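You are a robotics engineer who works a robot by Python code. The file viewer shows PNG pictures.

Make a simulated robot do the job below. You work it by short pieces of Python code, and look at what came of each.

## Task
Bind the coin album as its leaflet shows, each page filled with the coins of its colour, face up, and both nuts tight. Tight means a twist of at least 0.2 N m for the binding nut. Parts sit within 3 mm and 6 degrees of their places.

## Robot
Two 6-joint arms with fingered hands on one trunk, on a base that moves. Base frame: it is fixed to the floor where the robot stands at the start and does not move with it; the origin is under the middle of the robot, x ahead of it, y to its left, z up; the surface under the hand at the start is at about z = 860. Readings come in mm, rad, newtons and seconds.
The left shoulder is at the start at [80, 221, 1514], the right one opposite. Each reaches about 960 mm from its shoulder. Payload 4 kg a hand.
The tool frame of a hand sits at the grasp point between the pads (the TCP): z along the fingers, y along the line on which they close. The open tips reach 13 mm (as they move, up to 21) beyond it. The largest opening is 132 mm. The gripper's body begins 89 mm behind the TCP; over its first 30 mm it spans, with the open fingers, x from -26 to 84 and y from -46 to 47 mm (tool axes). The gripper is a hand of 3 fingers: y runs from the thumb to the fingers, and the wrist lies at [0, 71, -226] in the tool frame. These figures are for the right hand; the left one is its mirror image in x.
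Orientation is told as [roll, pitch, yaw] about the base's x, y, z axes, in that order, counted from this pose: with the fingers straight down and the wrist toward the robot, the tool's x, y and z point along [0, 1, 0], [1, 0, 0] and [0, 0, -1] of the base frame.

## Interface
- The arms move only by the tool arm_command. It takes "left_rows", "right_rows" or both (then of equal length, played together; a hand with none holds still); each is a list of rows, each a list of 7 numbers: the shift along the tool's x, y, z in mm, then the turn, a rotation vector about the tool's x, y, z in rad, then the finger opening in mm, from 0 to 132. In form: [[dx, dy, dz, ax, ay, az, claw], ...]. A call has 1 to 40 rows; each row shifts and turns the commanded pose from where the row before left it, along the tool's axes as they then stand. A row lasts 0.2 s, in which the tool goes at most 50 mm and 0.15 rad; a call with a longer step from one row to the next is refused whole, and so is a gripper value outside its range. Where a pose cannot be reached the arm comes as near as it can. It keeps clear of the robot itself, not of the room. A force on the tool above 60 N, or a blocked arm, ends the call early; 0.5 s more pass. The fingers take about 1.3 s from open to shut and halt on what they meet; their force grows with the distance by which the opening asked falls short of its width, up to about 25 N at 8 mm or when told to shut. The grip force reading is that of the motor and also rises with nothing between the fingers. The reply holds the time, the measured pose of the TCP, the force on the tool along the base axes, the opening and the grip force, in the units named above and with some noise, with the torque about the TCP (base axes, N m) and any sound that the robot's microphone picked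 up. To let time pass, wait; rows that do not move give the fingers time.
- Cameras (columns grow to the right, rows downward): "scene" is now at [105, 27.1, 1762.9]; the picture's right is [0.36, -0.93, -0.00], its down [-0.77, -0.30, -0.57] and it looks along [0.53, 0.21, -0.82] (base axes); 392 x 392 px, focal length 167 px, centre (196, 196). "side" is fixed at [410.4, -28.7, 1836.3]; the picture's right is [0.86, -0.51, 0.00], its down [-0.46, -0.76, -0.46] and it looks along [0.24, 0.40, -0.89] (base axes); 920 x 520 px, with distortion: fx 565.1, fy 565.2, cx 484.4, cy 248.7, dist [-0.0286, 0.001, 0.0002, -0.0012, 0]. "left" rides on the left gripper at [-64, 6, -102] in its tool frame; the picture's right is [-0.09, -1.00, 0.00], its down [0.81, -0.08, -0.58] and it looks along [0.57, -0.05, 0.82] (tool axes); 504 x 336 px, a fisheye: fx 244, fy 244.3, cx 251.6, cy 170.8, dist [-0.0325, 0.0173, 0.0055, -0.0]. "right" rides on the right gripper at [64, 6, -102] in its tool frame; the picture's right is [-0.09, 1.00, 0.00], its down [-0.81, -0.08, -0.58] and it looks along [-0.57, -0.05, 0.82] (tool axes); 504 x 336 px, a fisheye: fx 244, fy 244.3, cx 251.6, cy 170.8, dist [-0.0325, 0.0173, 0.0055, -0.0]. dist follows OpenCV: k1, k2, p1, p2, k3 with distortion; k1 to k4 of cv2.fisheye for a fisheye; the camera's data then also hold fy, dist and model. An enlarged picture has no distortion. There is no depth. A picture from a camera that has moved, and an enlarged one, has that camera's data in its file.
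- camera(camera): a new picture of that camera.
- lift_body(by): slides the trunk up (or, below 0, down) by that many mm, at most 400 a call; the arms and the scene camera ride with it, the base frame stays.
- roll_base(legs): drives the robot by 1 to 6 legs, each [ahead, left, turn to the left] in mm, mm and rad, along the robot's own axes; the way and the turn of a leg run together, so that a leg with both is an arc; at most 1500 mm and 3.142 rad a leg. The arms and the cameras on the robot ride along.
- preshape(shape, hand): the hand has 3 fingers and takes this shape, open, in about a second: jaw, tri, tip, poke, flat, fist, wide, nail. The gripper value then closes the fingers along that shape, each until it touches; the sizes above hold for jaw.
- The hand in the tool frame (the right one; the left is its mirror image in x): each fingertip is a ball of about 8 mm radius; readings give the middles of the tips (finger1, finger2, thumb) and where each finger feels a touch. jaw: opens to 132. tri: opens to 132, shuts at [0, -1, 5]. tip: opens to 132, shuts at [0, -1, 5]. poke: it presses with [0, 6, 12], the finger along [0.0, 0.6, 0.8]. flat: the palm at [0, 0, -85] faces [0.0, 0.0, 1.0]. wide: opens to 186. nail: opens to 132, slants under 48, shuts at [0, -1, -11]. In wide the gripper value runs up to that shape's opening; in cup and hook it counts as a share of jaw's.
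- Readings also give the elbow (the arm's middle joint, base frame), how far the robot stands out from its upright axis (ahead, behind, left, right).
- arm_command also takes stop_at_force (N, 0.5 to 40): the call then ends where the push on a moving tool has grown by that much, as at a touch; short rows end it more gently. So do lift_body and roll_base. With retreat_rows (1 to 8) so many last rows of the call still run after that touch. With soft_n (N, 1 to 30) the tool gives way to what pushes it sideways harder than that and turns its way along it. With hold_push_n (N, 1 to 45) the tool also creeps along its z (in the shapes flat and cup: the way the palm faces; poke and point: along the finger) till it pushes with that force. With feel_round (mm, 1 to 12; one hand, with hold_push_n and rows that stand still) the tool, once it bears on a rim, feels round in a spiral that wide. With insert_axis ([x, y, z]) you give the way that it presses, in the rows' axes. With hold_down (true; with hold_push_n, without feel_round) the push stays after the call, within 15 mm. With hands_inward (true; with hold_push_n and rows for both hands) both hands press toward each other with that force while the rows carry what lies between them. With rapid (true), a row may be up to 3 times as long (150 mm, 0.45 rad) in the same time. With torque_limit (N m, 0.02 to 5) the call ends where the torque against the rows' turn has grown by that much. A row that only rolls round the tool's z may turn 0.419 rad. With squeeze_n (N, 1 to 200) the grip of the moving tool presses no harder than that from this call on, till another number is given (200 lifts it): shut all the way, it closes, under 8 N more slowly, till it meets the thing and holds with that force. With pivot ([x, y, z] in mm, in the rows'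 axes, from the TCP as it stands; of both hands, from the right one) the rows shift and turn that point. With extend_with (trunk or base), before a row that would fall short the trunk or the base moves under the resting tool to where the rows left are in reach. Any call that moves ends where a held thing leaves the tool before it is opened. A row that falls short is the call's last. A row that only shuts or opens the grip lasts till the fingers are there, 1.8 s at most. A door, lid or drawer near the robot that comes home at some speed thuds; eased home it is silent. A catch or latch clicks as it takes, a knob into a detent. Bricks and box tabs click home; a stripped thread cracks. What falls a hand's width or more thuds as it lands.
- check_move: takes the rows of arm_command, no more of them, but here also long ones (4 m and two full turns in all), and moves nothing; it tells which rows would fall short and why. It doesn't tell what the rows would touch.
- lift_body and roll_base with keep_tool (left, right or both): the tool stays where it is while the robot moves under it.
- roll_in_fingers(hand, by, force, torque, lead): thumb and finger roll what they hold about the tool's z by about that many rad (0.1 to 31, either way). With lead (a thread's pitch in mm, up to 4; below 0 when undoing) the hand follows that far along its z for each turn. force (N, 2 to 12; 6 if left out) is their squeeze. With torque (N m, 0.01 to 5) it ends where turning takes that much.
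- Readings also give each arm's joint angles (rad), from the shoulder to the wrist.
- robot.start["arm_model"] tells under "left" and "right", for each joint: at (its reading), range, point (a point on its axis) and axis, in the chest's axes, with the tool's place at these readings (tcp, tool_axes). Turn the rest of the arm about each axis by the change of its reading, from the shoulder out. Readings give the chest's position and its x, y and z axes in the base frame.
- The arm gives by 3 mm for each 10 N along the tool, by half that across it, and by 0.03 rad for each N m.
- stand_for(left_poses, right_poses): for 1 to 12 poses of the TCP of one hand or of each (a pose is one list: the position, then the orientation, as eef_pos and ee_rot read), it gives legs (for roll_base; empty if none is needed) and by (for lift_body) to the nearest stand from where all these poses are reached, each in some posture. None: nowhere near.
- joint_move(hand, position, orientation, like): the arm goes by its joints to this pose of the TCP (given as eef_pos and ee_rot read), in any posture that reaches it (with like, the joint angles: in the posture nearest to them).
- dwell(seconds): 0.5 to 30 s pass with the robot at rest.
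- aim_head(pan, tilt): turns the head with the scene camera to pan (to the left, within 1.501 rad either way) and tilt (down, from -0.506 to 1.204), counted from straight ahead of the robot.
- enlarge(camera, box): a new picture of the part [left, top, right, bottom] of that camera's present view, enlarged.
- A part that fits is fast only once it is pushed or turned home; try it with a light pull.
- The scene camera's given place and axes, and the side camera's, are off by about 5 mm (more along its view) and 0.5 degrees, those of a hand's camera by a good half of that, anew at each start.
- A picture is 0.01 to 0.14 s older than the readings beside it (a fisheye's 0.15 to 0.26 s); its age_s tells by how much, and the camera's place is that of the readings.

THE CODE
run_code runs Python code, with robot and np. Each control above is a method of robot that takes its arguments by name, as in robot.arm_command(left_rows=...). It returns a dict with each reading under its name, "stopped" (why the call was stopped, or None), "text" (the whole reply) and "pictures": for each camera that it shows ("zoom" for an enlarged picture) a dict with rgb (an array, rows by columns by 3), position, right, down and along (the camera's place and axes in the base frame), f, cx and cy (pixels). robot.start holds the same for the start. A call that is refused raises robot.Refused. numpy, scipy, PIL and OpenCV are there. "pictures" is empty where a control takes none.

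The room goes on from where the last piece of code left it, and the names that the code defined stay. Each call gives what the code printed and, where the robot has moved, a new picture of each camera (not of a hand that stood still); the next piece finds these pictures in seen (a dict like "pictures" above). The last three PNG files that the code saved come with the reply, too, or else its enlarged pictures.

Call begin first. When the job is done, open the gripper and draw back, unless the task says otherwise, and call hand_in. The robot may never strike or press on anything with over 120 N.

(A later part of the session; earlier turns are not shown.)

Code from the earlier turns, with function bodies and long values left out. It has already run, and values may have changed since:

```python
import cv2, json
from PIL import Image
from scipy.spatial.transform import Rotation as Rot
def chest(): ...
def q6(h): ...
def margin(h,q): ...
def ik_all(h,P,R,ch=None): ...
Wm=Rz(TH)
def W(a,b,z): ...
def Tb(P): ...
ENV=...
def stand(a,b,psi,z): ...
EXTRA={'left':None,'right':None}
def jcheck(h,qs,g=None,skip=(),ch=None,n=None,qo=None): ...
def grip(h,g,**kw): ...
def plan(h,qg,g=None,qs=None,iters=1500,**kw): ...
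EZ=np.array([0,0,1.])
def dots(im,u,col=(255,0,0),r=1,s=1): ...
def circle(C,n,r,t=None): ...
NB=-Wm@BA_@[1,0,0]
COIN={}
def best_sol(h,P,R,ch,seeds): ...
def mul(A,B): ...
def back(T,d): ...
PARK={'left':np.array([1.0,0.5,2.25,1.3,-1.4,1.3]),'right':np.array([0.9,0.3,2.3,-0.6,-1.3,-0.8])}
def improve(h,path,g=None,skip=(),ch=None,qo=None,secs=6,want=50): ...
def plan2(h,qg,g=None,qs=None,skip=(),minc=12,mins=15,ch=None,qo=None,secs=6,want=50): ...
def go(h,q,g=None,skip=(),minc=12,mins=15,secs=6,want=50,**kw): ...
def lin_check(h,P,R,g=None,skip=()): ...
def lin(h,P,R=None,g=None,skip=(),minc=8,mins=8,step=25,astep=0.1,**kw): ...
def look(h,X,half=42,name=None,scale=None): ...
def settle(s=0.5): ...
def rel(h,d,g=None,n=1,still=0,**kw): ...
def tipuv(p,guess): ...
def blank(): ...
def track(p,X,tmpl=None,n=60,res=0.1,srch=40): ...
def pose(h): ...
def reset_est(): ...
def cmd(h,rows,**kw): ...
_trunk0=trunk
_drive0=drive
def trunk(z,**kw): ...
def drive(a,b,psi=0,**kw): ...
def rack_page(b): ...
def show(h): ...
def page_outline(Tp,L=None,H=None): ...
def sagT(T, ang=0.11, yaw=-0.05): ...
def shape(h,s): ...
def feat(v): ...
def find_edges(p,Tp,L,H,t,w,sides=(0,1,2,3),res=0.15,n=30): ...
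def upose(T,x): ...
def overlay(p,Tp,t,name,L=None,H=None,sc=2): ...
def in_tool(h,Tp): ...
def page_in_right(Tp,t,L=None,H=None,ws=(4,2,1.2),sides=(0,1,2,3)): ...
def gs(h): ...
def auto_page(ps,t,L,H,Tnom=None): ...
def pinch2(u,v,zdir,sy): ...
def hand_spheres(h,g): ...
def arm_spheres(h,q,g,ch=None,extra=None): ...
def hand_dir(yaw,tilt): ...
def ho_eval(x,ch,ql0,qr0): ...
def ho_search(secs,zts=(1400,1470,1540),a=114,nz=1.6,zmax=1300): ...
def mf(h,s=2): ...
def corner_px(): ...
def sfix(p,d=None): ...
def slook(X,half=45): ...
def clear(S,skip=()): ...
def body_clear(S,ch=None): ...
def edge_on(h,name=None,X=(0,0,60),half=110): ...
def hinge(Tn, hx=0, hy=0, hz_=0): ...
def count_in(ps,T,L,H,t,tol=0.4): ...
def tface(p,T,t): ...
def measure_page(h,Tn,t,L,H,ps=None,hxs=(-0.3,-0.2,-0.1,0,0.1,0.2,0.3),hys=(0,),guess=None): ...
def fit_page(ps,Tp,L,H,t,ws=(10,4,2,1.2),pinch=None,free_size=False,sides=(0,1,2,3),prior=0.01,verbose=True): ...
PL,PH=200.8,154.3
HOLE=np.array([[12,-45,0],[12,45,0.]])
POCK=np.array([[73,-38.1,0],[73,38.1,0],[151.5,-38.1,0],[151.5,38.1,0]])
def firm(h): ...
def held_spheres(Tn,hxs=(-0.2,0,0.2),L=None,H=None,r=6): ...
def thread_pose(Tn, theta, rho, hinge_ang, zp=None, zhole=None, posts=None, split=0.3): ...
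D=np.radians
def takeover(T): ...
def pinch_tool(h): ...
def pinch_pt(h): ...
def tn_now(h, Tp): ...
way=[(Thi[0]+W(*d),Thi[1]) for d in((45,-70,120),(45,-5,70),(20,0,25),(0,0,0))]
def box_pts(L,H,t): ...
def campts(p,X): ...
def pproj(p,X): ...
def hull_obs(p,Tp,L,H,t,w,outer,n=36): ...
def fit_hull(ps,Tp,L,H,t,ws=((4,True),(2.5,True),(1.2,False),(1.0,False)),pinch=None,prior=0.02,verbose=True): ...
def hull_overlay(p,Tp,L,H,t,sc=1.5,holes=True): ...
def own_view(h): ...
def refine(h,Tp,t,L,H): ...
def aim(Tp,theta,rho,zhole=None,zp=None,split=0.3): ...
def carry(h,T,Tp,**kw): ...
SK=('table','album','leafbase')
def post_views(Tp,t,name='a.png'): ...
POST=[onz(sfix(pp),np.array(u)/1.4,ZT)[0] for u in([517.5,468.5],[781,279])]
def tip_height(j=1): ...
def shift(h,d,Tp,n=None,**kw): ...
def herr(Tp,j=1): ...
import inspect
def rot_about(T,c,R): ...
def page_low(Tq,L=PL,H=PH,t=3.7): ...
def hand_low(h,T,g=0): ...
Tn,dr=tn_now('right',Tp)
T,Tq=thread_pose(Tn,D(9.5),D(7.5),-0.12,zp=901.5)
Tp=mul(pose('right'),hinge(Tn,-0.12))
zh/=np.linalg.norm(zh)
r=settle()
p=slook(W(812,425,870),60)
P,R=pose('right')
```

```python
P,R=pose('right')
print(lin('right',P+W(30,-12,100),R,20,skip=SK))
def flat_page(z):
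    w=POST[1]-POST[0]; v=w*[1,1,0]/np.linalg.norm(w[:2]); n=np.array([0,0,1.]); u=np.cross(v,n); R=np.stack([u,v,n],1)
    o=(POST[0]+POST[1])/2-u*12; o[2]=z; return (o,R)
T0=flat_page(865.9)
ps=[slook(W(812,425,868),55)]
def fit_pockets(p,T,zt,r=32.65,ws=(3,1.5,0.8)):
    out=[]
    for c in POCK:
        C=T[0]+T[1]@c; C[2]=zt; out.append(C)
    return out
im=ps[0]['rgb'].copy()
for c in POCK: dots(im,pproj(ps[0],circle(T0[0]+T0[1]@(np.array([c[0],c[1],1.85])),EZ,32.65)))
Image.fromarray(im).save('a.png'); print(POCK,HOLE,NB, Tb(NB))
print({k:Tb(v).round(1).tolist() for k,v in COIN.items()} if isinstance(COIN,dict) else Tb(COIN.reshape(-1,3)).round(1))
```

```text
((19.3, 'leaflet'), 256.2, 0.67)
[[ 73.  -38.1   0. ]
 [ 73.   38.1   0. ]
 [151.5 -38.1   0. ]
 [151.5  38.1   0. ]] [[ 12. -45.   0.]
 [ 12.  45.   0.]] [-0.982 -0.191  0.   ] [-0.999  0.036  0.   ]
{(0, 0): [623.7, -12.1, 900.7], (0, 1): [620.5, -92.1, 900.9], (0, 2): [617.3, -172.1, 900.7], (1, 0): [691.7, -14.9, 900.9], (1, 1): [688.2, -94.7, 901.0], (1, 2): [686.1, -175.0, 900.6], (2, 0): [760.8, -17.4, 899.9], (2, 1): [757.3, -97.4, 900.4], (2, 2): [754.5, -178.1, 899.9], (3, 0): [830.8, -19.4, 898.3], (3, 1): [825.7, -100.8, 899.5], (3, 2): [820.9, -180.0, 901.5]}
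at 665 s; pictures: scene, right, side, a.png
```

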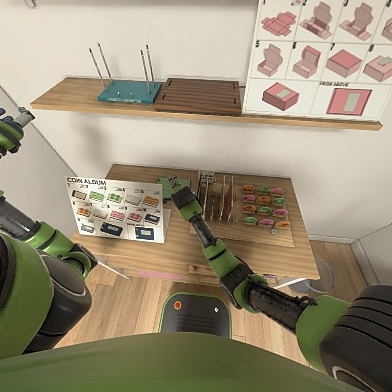

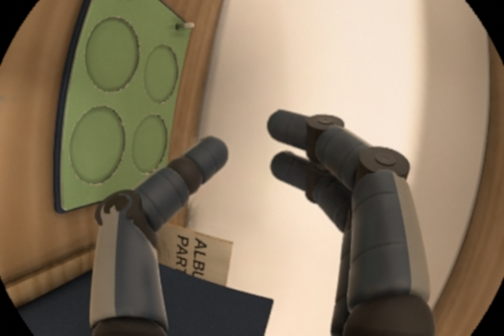

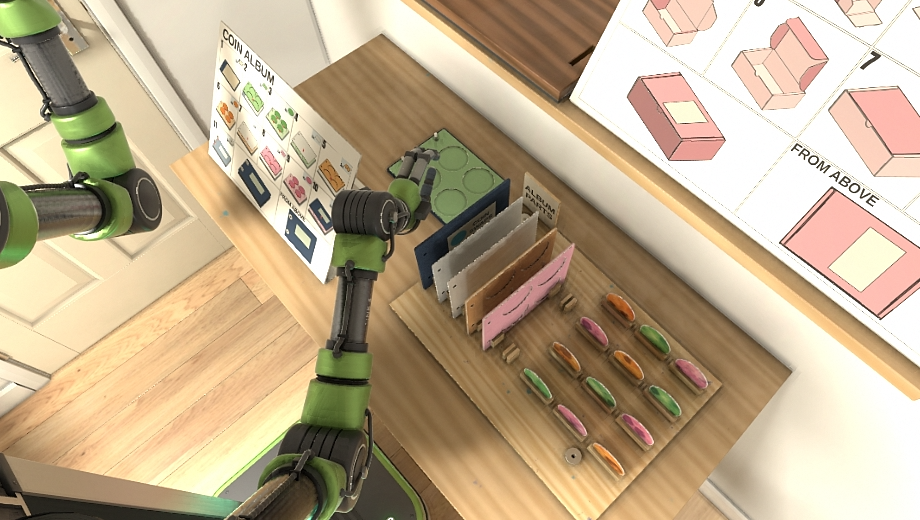

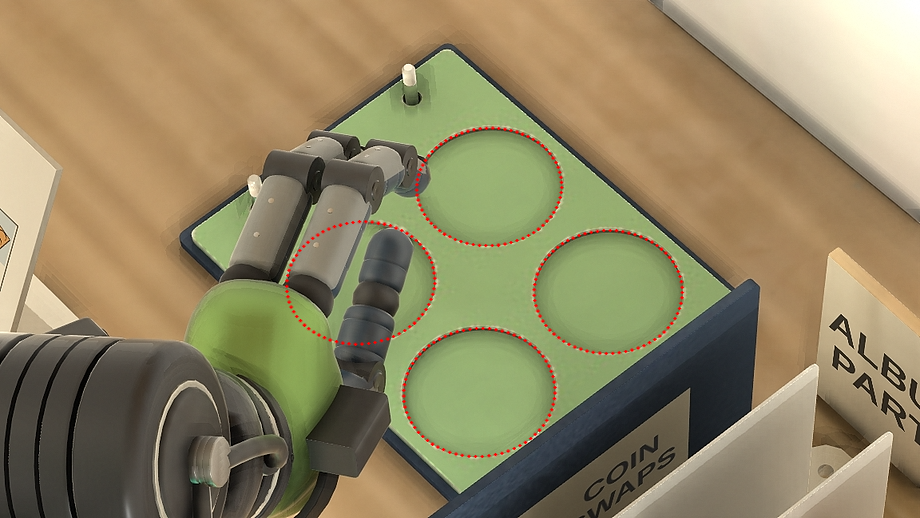

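```python
RC=31.5; DP=9.0   # coin radius, pinch depth from the rim
def coin_pick(ij,C=None,lean=0):
    C=COIN[ij] if C is None else C; c=C-NB*1.0
    R=np.stack([np.cross(NB,-EZ),NB,-EZ],1); R=Rot.from_rotvec(NB*D(lean)).as_matrix()@R
    return (c-R[:,2]*(RC-DP+4.3),R)
def lay_pose(Cp,az,phi,gap=0.0,Ct=None):
    # Cp pocket floor centre; coin centre at tool z = 4.3+RC-DP
    R=hand_dir(az,phi); zh=R[:,2]*[1,1,0]; zh/=np.linalg.norm(zh)
    far=np.array([0,-1.0,4.3+2*RC-DP]); return (Cp+zh*(RC-0.6-gap)-R@far,R)
ch=chest()
for ij in sorted(COIN):
    o=[]
    for lean in(0,15,-15):
        T=coin_pick(ij,lean=lean); s=ik_all('right',*T)
        s2=ik_all('right',T[0]+[0,0,85],T[1])
        o.append([(q.round(1).tolist(),round(margin('right',q),2),clear(arm_spheres('right',q,20),('coins',))) for q in s[:1]]+[len(s),len(s2)])
    print(ij,o[0]); 
    if ij in((0,0),(3,2)): print('   ',o[1:])
PK=[T0[0]+T0[1]@c for c in POCK]
for k,c in enumerate(PK):
    c=c.copy(); c[2]=865.7
    for az in(0,15,30,45,60):
        for phi in(35,45):
            T=lay_pose(c,az,phi); s=ik_all('right',*T)
            print(k,az,phi,[(q.round(1).tolist(),round(margin('right',q),2),clear(arm_spheres('right',q,20),('album','table','leafbase'))) for q in s[:2]],hand_low('right',T,20)[0])
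```

```text
(0, 0) [0, 0]
    [[([-0.2, 0.0, 2.0, 2.8, 1.4, 0.1], 0.06, (25.3, 'rack')), 1, 1], [([0.2, 0.0, 2.0, -2.8, 1.3, -0.0], 0.02, (41.5, 'board')), 1, 1]]
(0, 1) [([0.2, 0.0, 2.0, 0.1, -1.4, 3.0], 0.02, (45.6, 'board')), 1, 0]
(0, 2) [([0.4, 0.1, 1.9, 0.2, -1.4, 2.8], 0.2, (45.4, 'board')), 1, 1]
(1, 0) [0, 0]
(1, 1) [([0.2, 0.2, 1.8, 0.1, -1.3, 3.0], 0.0, (45.7, 'board')), 1, 0]
(1, 2) [([0.4, 0.3, 1.7, 0.2, -1.3, 2.8], 0.17, (45.3, 'board')), 1, 1]
(2, 0) [0, 0]
(2, 1) [0, 0]
(2, 2) [([0.3, 0.4, 1.5, 0.2, -1.2, 2.9], 0.15, (44.6, 'board')), 1, 1]
(3, 0) [0, 0]
(3, 1) [0, 0]
(3, 2) [([0.3, 0.6, 1.2, 0.2, -1.1, 2.9], 0.14, (46.1, 'board')), 1, 1]
    [[([0.2, 0.6, 1.2, -0.1, -1.1, 2.9], 0.08, (42.3, 'board')), 1, 1], [([0.4, 0.7, 1.0, 0.5, -1.1, 2.8], 0.2, (42.3, 'board')), 2, 2]]
0 0 35 [([-0.8, 0.8, 0.7, -0.2, -1.3, 0.9], 0.68, (-40.2, 'leaflet'))] 872.9
0 0 45 [([-0.8, 0.9, 0.5, -0.1, -1.4, 0.8], 0.49, (-44.3, 'leaflet'))] 882.4
0 15 35 [([-0.8, 0.6, 0.9, -0.1, -1.3, 0.5], 0.66, (-39.0, 'leaflet'))] 872.9
0 15 45 [([-0.7, 0.8, 0.7, -0.0, -1.5, 0.5], 0.55, (-34.5, 'leaflet'))] 882.4
0 30 35 [([-0.7, 0.6, 1.0, -0.0, -1.4, 0.2], 0.66, (-20.7, 'leaflet'))] 872.9
0 30 45 [([-0.7, 0.7, 0.8, -0.0, -1.5, 0.2], 0.51, (-8.2, 'leaflet'))] 882.4
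0 45 35 [([-0.6, 0.6, 1.0, 0.0, -1.4, -0.2], 0.65, (18.3, 'leaflet'))] 872.9
0 45 45 [([-0.6, 0.7, 0.8, 0.0, -1.5, -0.1], 0.51, (11.0, 'leaflet'))] 882.4
0 60 35 [([-0.6, 0.6, 0.9, 0.1, -1.3, -0.5], 0.66, (13.2, 'rack'))] 872.9
0 60 45 [([-0.6, 0.8, 0.7, 0.0, -1.5, -0.5], 0.54, (39.8, 'leaflet'))] 882.4
1 0 35 [] 872.9
1 0 45 [] 882.4
1 15 35 [] 872.9
1 15 45 [] 882.4
1 30 35 [([-0.6, 0.9, 0.4, -0.0, -1.1, 0.1], 0.39, (31.3, 'leaflet'))] 872.9
1 30 45 [] 882.4
1 45 35 [([-0.6, 1.0, 0.3, 0.1, -1.0, -0.3], 0.31, (37.1, 'rack'))] 872.9
1 45 45 [] 882.4
1 60 35 [] 872.9
1 60 45 [] 882.4
2 0 35 [([-0.7, 0.5, 1.1, -0.2, -1.5, 0.7], 0.56, (-28.1, 'leaflet'))] 872.9
2 0 45 [([-0.7, 0.6, 1.0, -0.1, -1.6, 0.7], 0.42, (-19.6, 'leaflet'))] 882.4
2 15 35 [([-0.7, 0.5, 1.2, -0.1, -1.5, 0.4], 0.56, (12.6, 'leaflet'))] 872.9
2 15 45 [([-0.6, 0.6, 1.1, -0.0, -1.6, 0.4], 0.39, (6.2, 'leaflet'))] 882.4
2 30 35 [([-0.6, 0.4, 1.3, -0.0, -1.4, 0.1], 0.56, (1.1, 'rack'))] 872.9
2 30 45 [([-0.6, 0.6, 1.1, -0.0, -1.6, 0.1], 0.38, (17.4, 'rack'))] 882.4
2 45 35 [([-0.5, 0.4, 1.3, 0.1, -1.4, -0.3], 0.56, (-28.6, 'rack'))] 872.9
2 45 45 [([-0.5, 0.6, 1.1, 0.0, -1.6, -0.3], 0.39, (-5.0, 'rack'))] 882.4
2 60 35 [([-0.4, 0.5, 1.2, 0.2, -1.5, -0.6], 0.56, (-49.4, 'rack'))] 872.9
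2 60 45 [([-0.5, 0.6, 1.1, 0.0, -1.6, -0.6], 0.41, (-19.7, 'rack'))] 882.4
3 0 35 [([-0.6, 0.8, 0.7, -0.2, -1.3, 0.7], 0.64, (20.6, 'leaflet'))] 872.9
3 0 45 [([-0.6, 1.0, 0.3, -0.1, -1.3, 0.6], 0.3, (33.4, 'leaflet'))] 882.4
3 15 35 [([-0.6, 0.7, 0.9, -0.1, -1.3, 0.3], 0.72, (23.1, 'rack'))] 872.9
3 15 45 [([-0.6, 0.9, 0.6, -0.0, -1.4, 0.3], 0.57, (38.5, 'rack'))] 882.4
3 30 35 [([-0.5, 0.7, 0.9, 0.0, -1.3, -0.0], 0.71, (0.6, 'rack'))] 872.9
3 30 45 [([-0.5, 0.8, 0.7, 0.0, -1.4, -0.0], 0.59, (16.9, 'rack'))] 882.4
3 45 35 [([-0.4, 0.7, 0.8, 0.1, -1.3, -0.4], 0.72, (-29.2, 'rack'))] 872.9
3 45 45 [([-0.5, 0.9, 0.6, 0.0, -1.4, -0.3], 0.56, (-5.5, 'rack'))] 882.4
3 60 35 [([-0.4, 0.8, 0.7, 0.2, -1.2, -0.7], 0.63, (-49.4, 'rack'))] 872.9
3 60 45 [([-0.4, 1.0, 0.3, 0.1, -1.2, -0.6], 0.26, (-20.3, 'rack'))] 882.4
at 665 s; pictures: none, as the robot has not moved
```

```python
print(robot.start['arm_model']['right'])
seed_pick=[(0.3,0.2,1.8,0.2,-1.3,2.8),(0.6,0.3,1.6,0.8,-1.2,2.5),(0,0.3,1.6,-0.4,-1.4,2.9)]
def scan(ch,leans=(-45,-30,-15,0,15,30,45)):
    for ij in [(0,0),(1,0),(3,0),(0,1),(3,1),(0,2),(3,2)]:
        o=[]
        for lean in leans:
            T=coin_pick(ij,lean=lean); m=9
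            for dz in(0,85):
                q=best_sol('right',T[0]+[0,0,dz],T[1],ch,seed_pick); m=min(m,margin('right',q) if q is not None else -1)
                if dz==0: c=clear(arm_spheres('right',q,20,ch),('coins',))[0] if q is not None else 0
            o.append((round(m,2),round(c)))
        print(ij,o)
print(Tb(coin_pick((0,0),lean=30)[1][:,2]))
scan(chest())
print(); scan(stand(106,270,0,1370))
```

```text
{'at': [-0.26581, 0.94998, 0.0, 0.39811, 0.1878, -2.01987, 0.28833], 'range': [[-1.8675, 1.8675], [-1.15192, 2.16421], [0.0, 0.0], [0.03491, 2.56563], [-2.86234, 2.86234], [-2.00713, 2.00713], [-3.00197, 3.00197]], 'point': [[74.7, -221.3, 103.9], [75.0, -221.2, 0.3], [163.5, -197.2, -64.8], [391.2, -135.3, -185.9], [486.3, -109.4, -246.8], [705.4, -49.8, -297.4], [660.6, -49.8, -351.3]], 'axis': [[0.0033, 0.0003, -1.0], [0.2627, -0.9649, 0.0006], [0.0, 0.0, 0.0], [0.2627, -0.9649, 0.0006], [0.9418, 0.2562, -0.2178], [0.2188, -0.9587, -0.1817], [-0.6388, 0.0, -0.7693]], 'slides': [False, False, False, False, False, False, False], 'tcp': [635.8, -49.8, -523.4], 'tool_axes': [[-0.0001, 1.0, 0.0001], [1.0, 0.0001, 0.0051], [0.0051, 0.0001, -1.0]]}
[-0.018 -0.5   -0.866]
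(0, 0) [(-1, 0), (-1, 0), (-1, 0), (-1, 0), (-1, 0), (-1, 0), (-1, 0)]
(1, 0) [(-1, 0), (-1, 0), (-1, 0), (-1, 0), (-1, 0), (-1, 0), (-1, 0)]
(3, 0) [(-1, 28), (-1, 0), (-1, 0), (-1, 0), (-1, 0), (-1, 0), (-1, 0)]
(0, 1) [(-1, 31), (-1, 37), (-1, 42), (-1, 46), (-1, 0), (-1, 0), (-1, 0)]
(3, 1) [(0.04, 29), (-1, 35), (-1, 40), (-1, 0), (-1, 0), (-1, 0), (-1, 0)]
(0, 2) [(0.01, 30), (0.04, 36), (0.08, 42), (0.15, 45), (0.18, 42), (0.11, 36), (0.0, 30)]
(3, 2) [(-1, 0), (0.12, 37), (0.09, 42), (0.1, 46), (0.08, 42), (-1, 0), (-1, 0)]

(0, 0) [(-1, 0), (-1, 0), (-1, 0), (-1, 0), (-1, 0), (-1, 0), (-1, 0)]
(1, 0) [(-1, 0), (-1, 0), (-1, 0), (-1, 0), (-1, 0), (-1, 0), (-1, 0)]
(3, 0) [(-1, 28), (-1, 34), (-1, 0), (-1, 0), (-1, 0), (-1, 0), (-1, 0)]
(0, 1) [(-1, 31), (-1, 37), (0.01, 42), (0.09, 46), (0.14, 42), (0.1, 37), (0.02, 6)]
(3, 1) [(0.1, 29), (0.04, 35), (0.03, 40), (0.05, 44), (0.05, 40), (-1, 0), (-1, 0)]
(0, 2) [(0.03, 30), (0.07, 36), (0.13, 42), (0.22, 45), (0.3, 42), (0.29, 36), (0.2, 30)]
(3, 2) [(-1, 0), (0.2, 37), (0.17, 42), (0.18, 46), (0.19, 42), (0.13, 37), (0.02, 31)]
at 665 s; pictures: none, as the robot has not moved
```

```python
seed_lay=[(-0.6,0.7,0.8,0,-1.4,0),(-0.3,0.6,1.1,0,-1.5,-0.4)]
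def scan_lay(ch,zf=865.7,phis=(35,42),azs=(0,10,20,30,40,50,60),pks=None):
    for k,c in enumerate(pks or PK):
        c=c.copy(); c[2]=zf
        for phi in phis:
            o=[]
            for az in azs:
                T=lay_pose(c,az,phi); m=9; cl=999
                for d in(0,60):
                    q=best_sol('right',T[0]+[0,0,d],T[1],ch,seed_lay)
                    if q is None: m=-1; cl=0; break
                    m=min(m,margin('right',q)); cl=min(cl,clear(arm_spheres('right',q,20,ch),('album','table','leafbase'))[0])
                o.append((round(m,2),round(cl)))
            print(k,phi,o)
for b,z in((330,1370),(380,1340)):
    ch=stand(106,b,0,z); print('stand',b,z); scan(ch,(-15,0,15,30)); scan_lay(ch)
    print('left',clear(arm_spheres('left',q6('left'),30,ch)))
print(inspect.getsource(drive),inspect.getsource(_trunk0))
```

```text
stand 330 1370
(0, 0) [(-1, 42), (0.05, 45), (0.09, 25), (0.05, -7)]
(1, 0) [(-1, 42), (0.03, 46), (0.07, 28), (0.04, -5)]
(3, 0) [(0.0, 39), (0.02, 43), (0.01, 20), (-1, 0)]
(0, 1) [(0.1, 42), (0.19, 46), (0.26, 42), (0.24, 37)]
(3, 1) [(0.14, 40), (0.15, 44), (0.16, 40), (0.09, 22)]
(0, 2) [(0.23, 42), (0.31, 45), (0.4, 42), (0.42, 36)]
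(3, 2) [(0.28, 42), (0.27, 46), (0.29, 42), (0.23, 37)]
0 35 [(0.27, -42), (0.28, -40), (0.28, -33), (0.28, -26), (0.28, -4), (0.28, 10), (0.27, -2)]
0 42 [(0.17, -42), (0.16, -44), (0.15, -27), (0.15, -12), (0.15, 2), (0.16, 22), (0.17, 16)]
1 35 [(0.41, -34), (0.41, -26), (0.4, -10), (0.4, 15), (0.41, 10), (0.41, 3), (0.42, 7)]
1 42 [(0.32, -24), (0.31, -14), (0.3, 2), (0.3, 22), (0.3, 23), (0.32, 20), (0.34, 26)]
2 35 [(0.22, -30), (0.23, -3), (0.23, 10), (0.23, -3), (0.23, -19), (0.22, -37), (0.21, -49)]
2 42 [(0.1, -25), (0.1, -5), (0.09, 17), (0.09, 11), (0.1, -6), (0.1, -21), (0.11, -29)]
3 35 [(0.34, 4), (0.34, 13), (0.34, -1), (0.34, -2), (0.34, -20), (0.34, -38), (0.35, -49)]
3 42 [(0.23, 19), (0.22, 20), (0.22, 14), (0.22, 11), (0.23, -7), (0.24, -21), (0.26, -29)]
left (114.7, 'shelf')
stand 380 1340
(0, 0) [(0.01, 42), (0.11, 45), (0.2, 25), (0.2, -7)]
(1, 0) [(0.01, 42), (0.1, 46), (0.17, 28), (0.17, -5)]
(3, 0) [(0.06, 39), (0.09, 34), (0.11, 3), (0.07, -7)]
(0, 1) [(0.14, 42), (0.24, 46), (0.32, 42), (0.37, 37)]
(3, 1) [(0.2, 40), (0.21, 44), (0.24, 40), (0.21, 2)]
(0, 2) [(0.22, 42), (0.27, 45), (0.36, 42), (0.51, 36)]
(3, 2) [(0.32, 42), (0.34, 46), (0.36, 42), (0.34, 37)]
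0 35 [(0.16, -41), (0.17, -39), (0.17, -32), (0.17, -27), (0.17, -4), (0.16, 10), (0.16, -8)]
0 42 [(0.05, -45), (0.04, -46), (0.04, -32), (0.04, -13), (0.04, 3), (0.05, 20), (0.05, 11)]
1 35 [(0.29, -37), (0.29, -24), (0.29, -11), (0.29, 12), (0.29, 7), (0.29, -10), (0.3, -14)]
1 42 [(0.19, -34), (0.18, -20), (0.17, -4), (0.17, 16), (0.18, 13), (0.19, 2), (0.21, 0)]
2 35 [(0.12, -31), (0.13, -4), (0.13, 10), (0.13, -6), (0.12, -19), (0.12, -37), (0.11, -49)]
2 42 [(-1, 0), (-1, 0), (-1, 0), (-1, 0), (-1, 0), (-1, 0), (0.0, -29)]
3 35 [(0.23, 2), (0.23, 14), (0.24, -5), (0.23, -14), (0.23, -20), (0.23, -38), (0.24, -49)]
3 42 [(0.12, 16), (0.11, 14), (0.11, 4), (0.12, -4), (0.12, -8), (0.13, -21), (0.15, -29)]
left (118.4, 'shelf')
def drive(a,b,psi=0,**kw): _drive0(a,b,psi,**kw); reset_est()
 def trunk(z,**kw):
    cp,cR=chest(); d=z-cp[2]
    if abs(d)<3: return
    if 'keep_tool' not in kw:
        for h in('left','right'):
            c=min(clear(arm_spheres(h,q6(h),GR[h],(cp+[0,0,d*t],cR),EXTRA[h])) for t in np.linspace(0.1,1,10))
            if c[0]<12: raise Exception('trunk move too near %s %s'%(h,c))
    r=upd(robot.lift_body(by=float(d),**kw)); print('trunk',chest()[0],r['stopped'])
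at 665 s; pictures: none, as the robot has not moved
```

```python
ch=stand(106,350,0,1410); scan(ch,(0,10,20)); scan_lay(ch,phis=(35,40,45),azs=(10,20,30,40,45,50,55,60))
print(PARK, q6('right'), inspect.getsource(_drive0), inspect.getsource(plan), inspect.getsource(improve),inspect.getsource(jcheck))
```

```text
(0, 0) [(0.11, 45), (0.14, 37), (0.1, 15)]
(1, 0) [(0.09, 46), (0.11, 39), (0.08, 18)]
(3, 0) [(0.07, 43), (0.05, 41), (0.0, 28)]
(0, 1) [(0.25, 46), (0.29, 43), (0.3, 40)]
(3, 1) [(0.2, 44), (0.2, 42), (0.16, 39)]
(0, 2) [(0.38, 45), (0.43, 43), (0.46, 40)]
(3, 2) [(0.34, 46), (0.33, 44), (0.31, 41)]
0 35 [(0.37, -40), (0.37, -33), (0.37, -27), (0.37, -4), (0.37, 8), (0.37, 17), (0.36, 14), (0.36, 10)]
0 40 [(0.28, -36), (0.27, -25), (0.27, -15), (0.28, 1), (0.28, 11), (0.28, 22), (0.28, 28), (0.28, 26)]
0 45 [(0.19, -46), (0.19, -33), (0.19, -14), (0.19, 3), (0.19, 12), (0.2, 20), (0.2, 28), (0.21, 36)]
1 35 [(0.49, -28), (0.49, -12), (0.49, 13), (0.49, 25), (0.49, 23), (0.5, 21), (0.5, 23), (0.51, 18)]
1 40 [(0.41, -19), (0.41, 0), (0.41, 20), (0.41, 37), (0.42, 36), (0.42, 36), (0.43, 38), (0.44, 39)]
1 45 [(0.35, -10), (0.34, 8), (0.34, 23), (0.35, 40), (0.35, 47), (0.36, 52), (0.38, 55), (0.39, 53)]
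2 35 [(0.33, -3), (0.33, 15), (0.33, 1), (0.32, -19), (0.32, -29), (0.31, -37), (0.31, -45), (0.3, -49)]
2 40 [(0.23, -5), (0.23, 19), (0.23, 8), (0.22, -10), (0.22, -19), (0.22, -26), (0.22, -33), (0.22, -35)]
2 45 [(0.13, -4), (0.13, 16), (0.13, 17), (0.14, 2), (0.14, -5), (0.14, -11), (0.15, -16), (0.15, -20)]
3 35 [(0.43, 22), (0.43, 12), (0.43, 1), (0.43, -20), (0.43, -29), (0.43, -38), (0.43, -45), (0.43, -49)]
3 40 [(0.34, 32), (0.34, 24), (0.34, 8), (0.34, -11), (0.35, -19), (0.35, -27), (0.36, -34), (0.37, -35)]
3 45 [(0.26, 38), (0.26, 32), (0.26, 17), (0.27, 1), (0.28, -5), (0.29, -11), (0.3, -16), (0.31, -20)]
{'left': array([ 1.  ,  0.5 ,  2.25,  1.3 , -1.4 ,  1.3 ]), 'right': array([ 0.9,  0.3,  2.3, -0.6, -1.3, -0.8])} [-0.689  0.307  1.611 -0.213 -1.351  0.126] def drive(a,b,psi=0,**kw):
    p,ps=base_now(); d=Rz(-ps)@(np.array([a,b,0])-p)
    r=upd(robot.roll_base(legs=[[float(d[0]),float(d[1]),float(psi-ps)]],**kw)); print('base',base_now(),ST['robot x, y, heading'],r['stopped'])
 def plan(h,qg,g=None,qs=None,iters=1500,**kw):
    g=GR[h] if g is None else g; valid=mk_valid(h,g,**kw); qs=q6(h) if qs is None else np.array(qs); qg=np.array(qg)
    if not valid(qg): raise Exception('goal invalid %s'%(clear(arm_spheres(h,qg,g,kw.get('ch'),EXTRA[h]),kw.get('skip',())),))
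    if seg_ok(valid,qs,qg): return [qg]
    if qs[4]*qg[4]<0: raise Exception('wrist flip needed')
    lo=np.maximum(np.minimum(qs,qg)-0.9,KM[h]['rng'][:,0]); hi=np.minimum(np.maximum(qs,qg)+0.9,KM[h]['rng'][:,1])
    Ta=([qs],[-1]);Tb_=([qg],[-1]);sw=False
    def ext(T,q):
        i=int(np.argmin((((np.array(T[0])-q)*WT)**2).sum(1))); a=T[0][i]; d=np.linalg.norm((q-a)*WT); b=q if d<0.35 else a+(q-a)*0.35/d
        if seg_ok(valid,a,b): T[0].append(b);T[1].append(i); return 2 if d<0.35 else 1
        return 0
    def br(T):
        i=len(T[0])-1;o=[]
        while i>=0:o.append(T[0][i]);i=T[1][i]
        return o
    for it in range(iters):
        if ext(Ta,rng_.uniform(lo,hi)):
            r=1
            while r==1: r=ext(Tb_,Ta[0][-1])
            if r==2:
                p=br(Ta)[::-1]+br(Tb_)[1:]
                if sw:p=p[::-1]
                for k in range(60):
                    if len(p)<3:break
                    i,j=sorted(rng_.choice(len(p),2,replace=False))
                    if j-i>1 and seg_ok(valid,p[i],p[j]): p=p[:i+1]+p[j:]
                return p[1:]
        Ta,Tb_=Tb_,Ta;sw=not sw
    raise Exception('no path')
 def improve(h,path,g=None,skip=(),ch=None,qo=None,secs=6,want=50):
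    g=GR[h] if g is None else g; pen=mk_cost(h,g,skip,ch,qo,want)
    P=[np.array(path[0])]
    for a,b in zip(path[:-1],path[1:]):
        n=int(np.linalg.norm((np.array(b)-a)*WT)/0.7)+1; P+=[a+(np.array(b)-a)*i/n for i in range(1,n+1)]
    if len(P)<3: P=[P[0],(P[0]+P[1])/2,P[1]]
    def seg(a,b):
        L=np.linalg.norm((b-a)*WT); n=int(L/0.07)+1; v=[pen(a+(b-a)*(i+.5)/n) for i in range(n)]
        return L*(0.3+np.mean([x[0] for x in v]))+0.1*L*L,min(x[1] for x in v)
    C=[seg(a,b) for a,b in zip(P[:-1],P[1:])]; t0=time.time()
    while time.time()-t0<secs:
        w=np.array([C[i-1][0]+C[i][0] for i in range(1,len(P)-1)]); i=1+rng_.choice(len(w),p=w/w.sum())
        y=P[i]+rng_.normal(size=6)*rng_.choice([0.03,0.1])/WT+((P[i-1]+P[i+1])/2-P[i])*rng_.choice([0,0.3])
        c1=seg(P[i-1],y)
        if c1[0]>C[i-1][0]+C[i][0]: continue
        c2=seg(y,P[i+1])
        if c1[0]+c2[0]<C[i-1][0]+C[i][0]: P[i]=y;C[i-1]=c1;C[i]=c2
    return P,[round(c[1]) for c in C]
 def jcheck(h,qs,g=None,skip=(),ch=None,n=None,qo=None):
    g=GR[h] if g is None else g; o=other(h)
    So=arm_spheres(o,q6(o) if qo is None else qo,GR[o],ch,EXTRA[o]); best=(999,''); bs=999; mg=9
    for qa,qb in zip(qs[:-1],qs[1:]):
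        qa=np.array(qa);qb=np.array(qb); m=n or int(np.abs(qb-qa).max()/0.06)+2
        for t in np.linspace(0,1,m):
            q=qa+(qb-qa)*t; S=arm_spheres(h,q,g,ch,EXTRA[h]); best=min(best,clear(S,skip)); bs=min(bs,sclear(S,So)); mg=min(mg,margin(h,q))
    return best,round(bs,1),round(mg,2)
at 665 s; pictures: none, as the robot has not moved
```

```python
chB=stand(106,350,0,1410)
ENV['posts']=([758,500,860],[863,516,891])
T=coin_pick((0,0),lean=5); qB=best_sol('right',T[0]+[0,0,100],T[1],chB,seed_pick); print(qB,margin('right',qB))
print(go('right',qB,20,secs=10))
print([ (clear(arm_spheres('right',q6('right'),20,stand(106,b,0,1405))),clear(arm_spheres('left',q6('left'),30,stand(106,b,0,1405)))) for b in(210,280,350)])
trunk(1410); drive(106,350,0); print(Tb(pose('right')[0]))
```

```text
[ 0.306  0.191  2.117  0.106 -1.614  2.883] 0.11899823524621667
path clearances [18, 46, 50, 82, 71]
((14.2, 'leaflet'), 276.8, 0.12)
[((76.3, 'coins'), (114.2, 'shelf')), ((76.3, 'coins'), (114.2, 'shelf')), ((76.3, 'coins'), (114.2, 'shelf'))]
trunk [  60.2  233.1 1409.2] None
base (array([ 105.6  ,  347.642, 1407.907]), np.float64(-0.0013585578947590549)) [26.9, 360.4, 0.226] None
[ 629.129  -11.294 1024.5  ]
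at 675 s; pictures: scene, right, left, side
```

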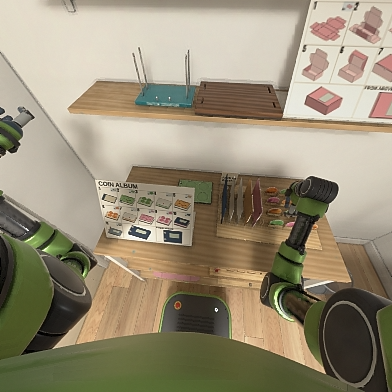

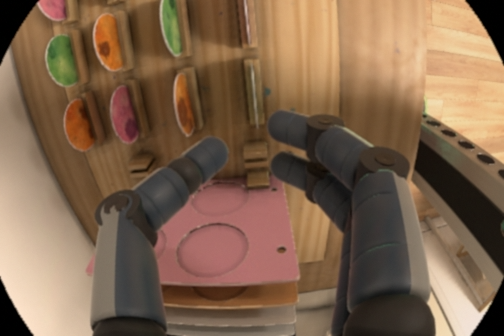

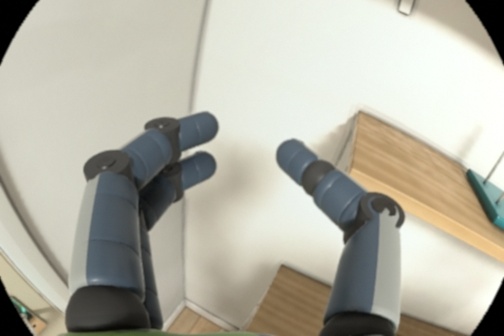

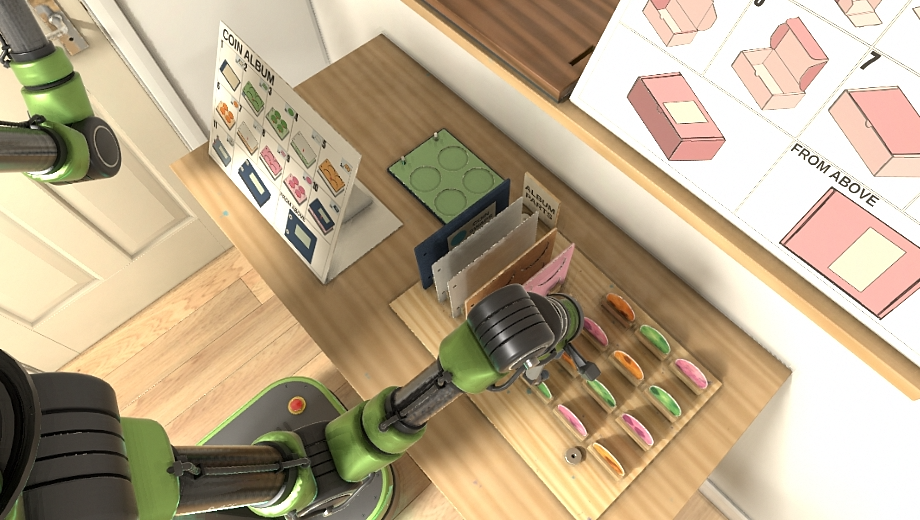

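```python
T=coin_pick((0,0),lean=5)
print(lin('right',*back(T,28),20,skip=('coins',))); settle()
def coin_view(C,n,name=None,half=60,th=2.0,r=RC):
    p=look('right',C,half); im=p['rgb'].copy()
    dots(im,pproj(p,circle(C,n,r))); dots(im,pproj(p,circle(C-n*th,n,r)),(0,0,255)); 
    if name: Image.fromarray(im).save(name)
    return p,im
p,im=coin_view(COIN[0,0],NB,'a.png'); Image.fromarray(p['rgb']).save('b.png')
```

```text
((52.5, 'rack'), 382.7, 0.12)
at 677 s; pictures: scene, right, side, a.png, b.png
```

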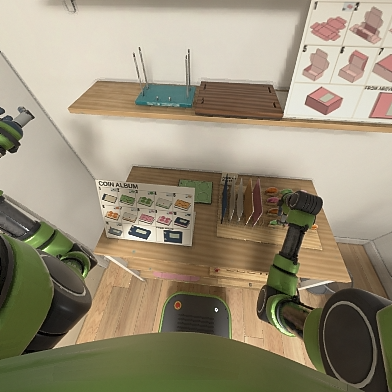

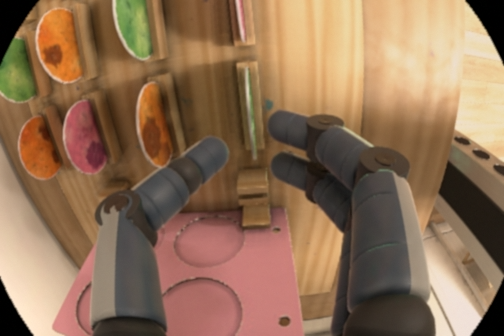

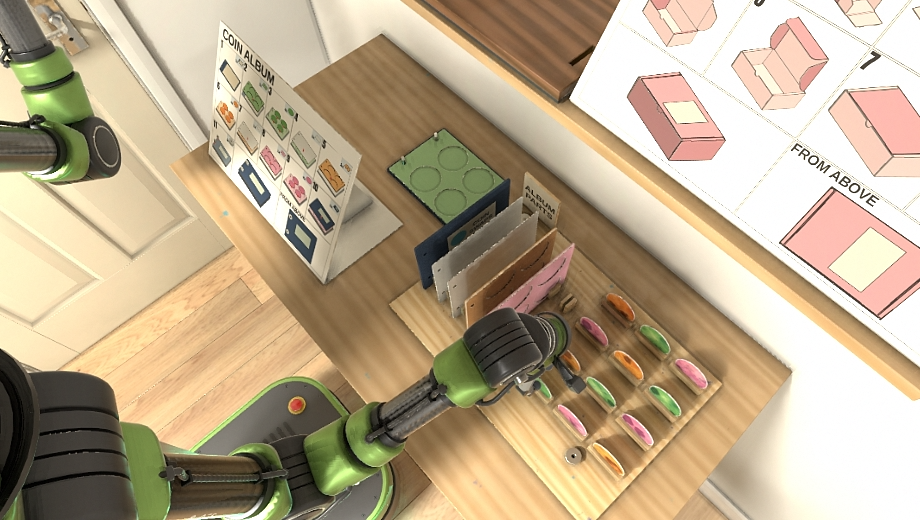

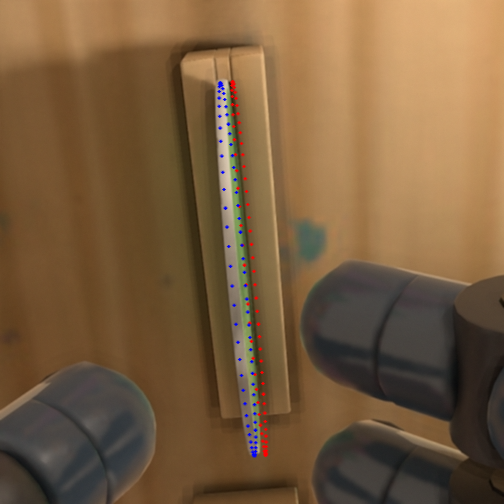

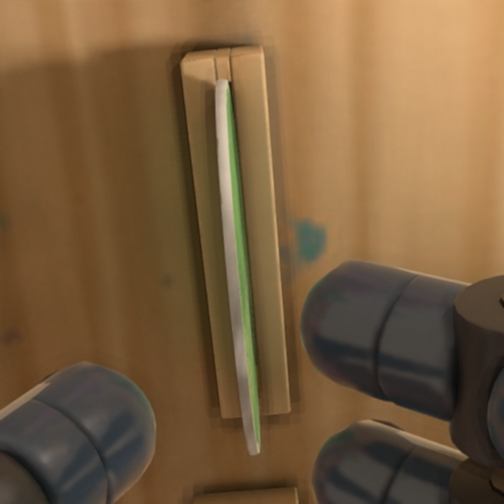

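```python
T=coin_pick((0,0),C=COIN[0,0]-NB*0.6,lean=5)
print(lin('right',*T,20,skip=('coins',),step=7,stop_at_force=3)); grip('right',0); settle(); gs('right')
assert firm('right')
rel('right',[0,0,24],n=6,stop_at_force=6); gs('right')
rel('right',[0,0,66],n=4); settle(); gs('right')
P,R=pose('right'); Cc=P+R@[0,1,4.3+RC-DP]; p,im=coin_view(Cc,R[:,1],'a.png')
```

```text
((44.2, 'board'), 382.1, 0.14)
w 0.1 g 25.0 tips [[11.3, 7.6, 5.6], [-12.5, 7.0, 5.4], [-0.1, -5.2, 3.5]] touch [[12.2, 2.6, 5.9], [-10.9, 2.3, 4.3], [0.5, 0.4, 3.6]] F [-0.3, -0.1, 0.4]
w 0.1 g 25.2 tips [[12.8, 6.9, 4.8], [-12.5, 7.0, 5.4], [-0.1, -5.2, 3.5]] touch [[12.6, 2.0, 4.7], [-10.8, 1.5, 4.3], [-0.3, 1.4, 4.2]] F [0.1, 0.8, -0.2]
w 0.1 g 25.1 tips [[12.8, 6.9, 4.8], [-12.5, 7.0, 5.4], [-0.1, -5.2, 3.5]] touch [[11.6, 1.5, 3.7], [-13.1, 2.2, 3.6], [-0.4, 0.9, 4.6]] F [0.0, 0.1, 0.0]
at 684 s; pictures: scene, right, side, a.png
```

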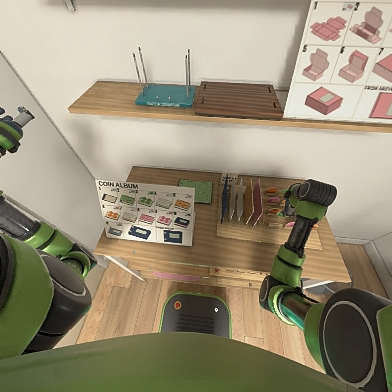

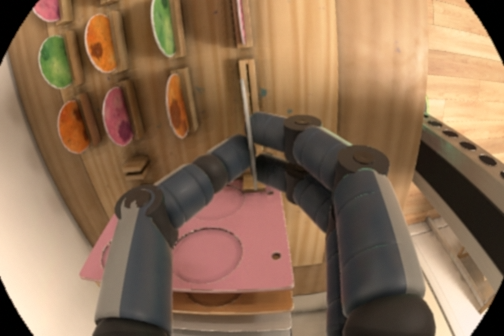

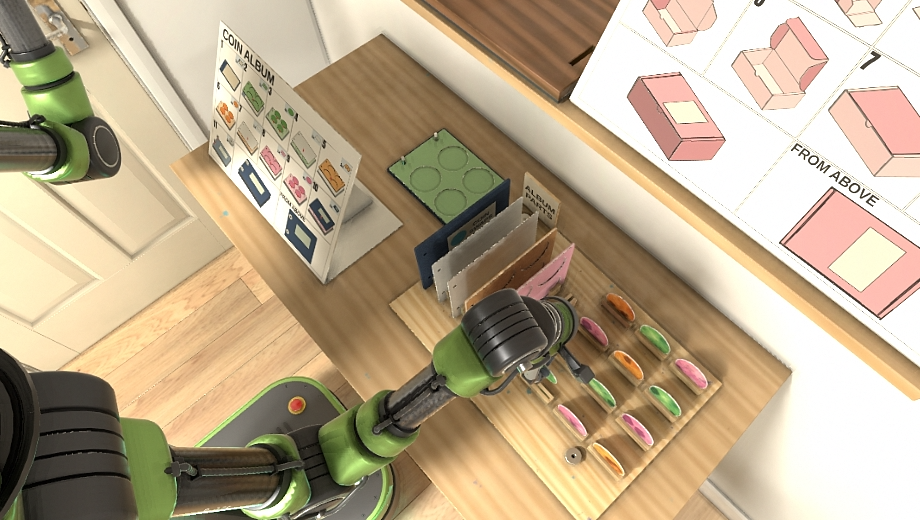

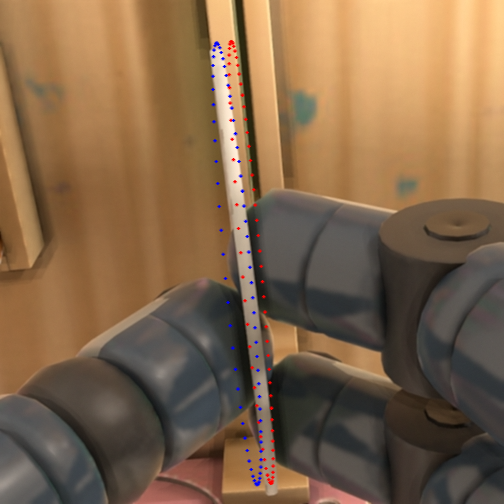

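```python
CZ=4.3+RC-DP
COINS=np.array([[0,0,CZ,12]]+[[22*np.cos(t),0,CZ+22*np.sin(t),11] for t in np.linspace(0,2*np.pi,8,endpoint=False)])
EXTRA['right']=COINS
AZ={0:55,1:45,2:22,3:12}; PHI=40
ZF=865.7
def pk(k): c=PK[k].copy(); c[2]=ZF; return c
T=lay_pose(pk(1),AZ[1],PHI); q=best_sol('right',T[0]+[0,0,50],T[1],chest(),seed_lay)
print(go('right',q,0,secs=12,want=60)); settle(); gs('right')
p=slook(pk(1)+[0,0,30],50); Image.fromarray(p['rgb']).save('a.png'); p=own_view('right'); Image.fromarray(p['rgb']).save('b.png')
```

```text
path clearances [32, 53, 56, 54, 41]
((27.0, 'coins'), 342.5, 0.12)
w 0.1 g 25.2 tips [[12.8, 6.9, 4.8], [-12.5, 7.0, 5.4], [-0.1, -5.2, 3.5]] touch [[10.7, 2.5, 4.3], [-11.0, 2.1, 4.3], [-0.4, 1.5, 4.0]] F [-0.2, -0.1, -0.6]
at 692 s; pictures: scene, right, side, a.png, b.png
```

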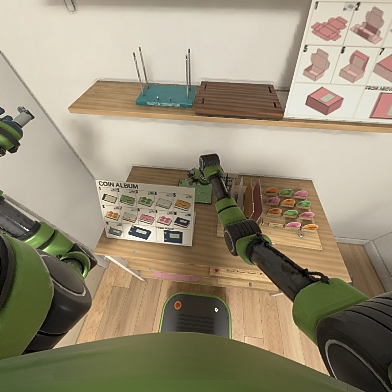

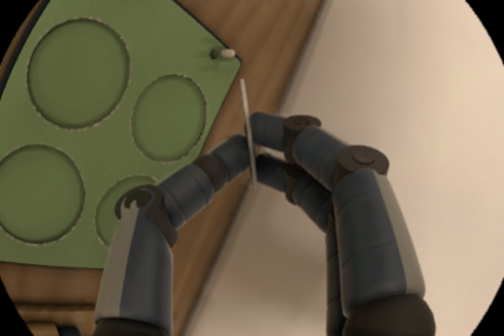

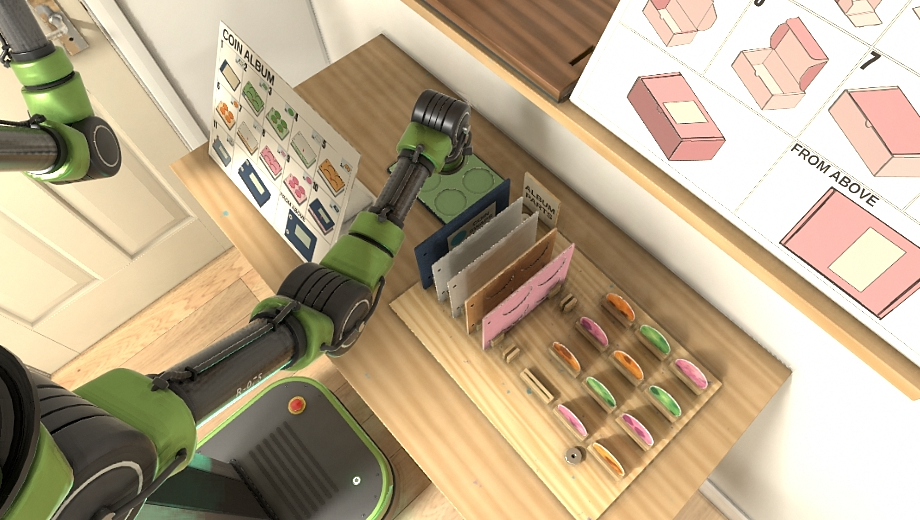

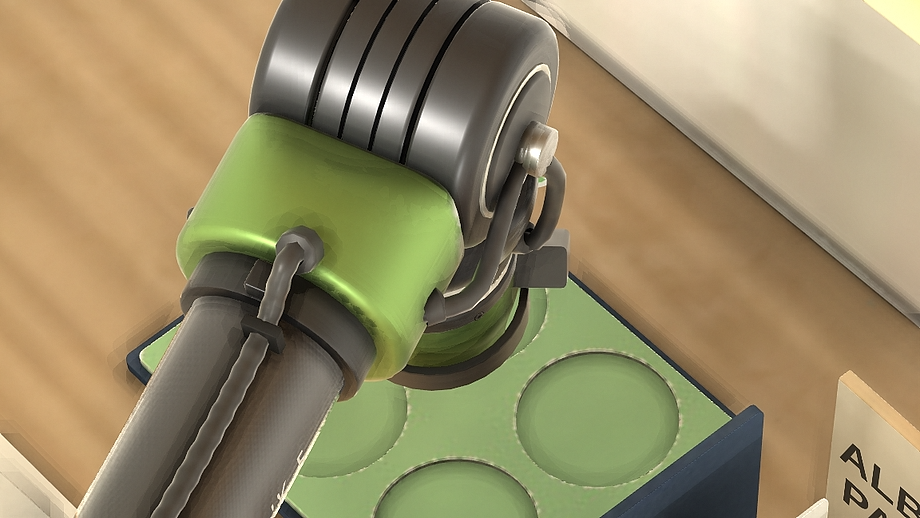

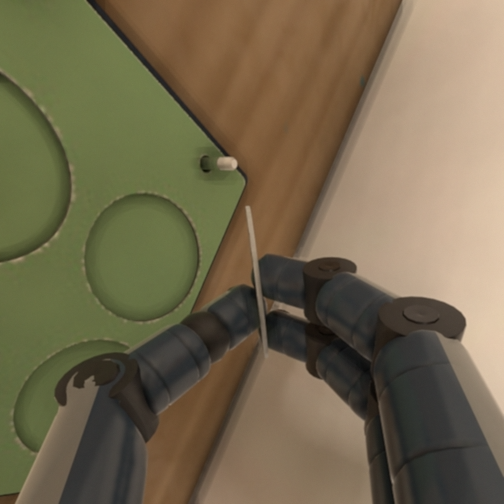

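```python
def coin_in_hand(x=0,z=CZ,hx=-0.042,y0=1.2):
    n=np.array([0,np.cos(hx),-np.sin(hx)]); return np.array([x,y0+np.tan(hx)*(z-4.3),z]),n
def lay_view(k,ct,half=70,name='a.png',zt=None,sc=1.6):
    P,R=pose('right'); c,n=ct; C=P+R@c; n=R@n; zt=zt or ZF+2
    p=look('right',(C+pk(k))/2,half); im=cv2.resize(p['rgb'],None,fx=sc,fy=sc,interpolation=cv2.INTER_CUBIC)
    for s in(1,-1): dots(im,pproj(p,circle(C+n*s*0.9,n,RC)),(0,0,255),s=sc)
    X=pk(k).copy(); X[2]=zt; dots(im,pproj(p,circle(X,EZ,32.65)),s=sc)
    Image.fromarray(im).save(name); return p
T=lay_pose(pk(1),AZ[1],PHI); print(lin('right',T[0]+[0,0,12],T[1],0,skip=('album',),step=10)); settle()
ct=coin_in_hand(); p=lay_view(1,ct); Image.fromarray(p['rgb']).resize((806,806),Image.BICUBIC).save('b.png')
```

```text
((13.6, 'table'), 342.8, 0.5)
at 694 s; pictures: scene, right, side, a.png, b.png
```

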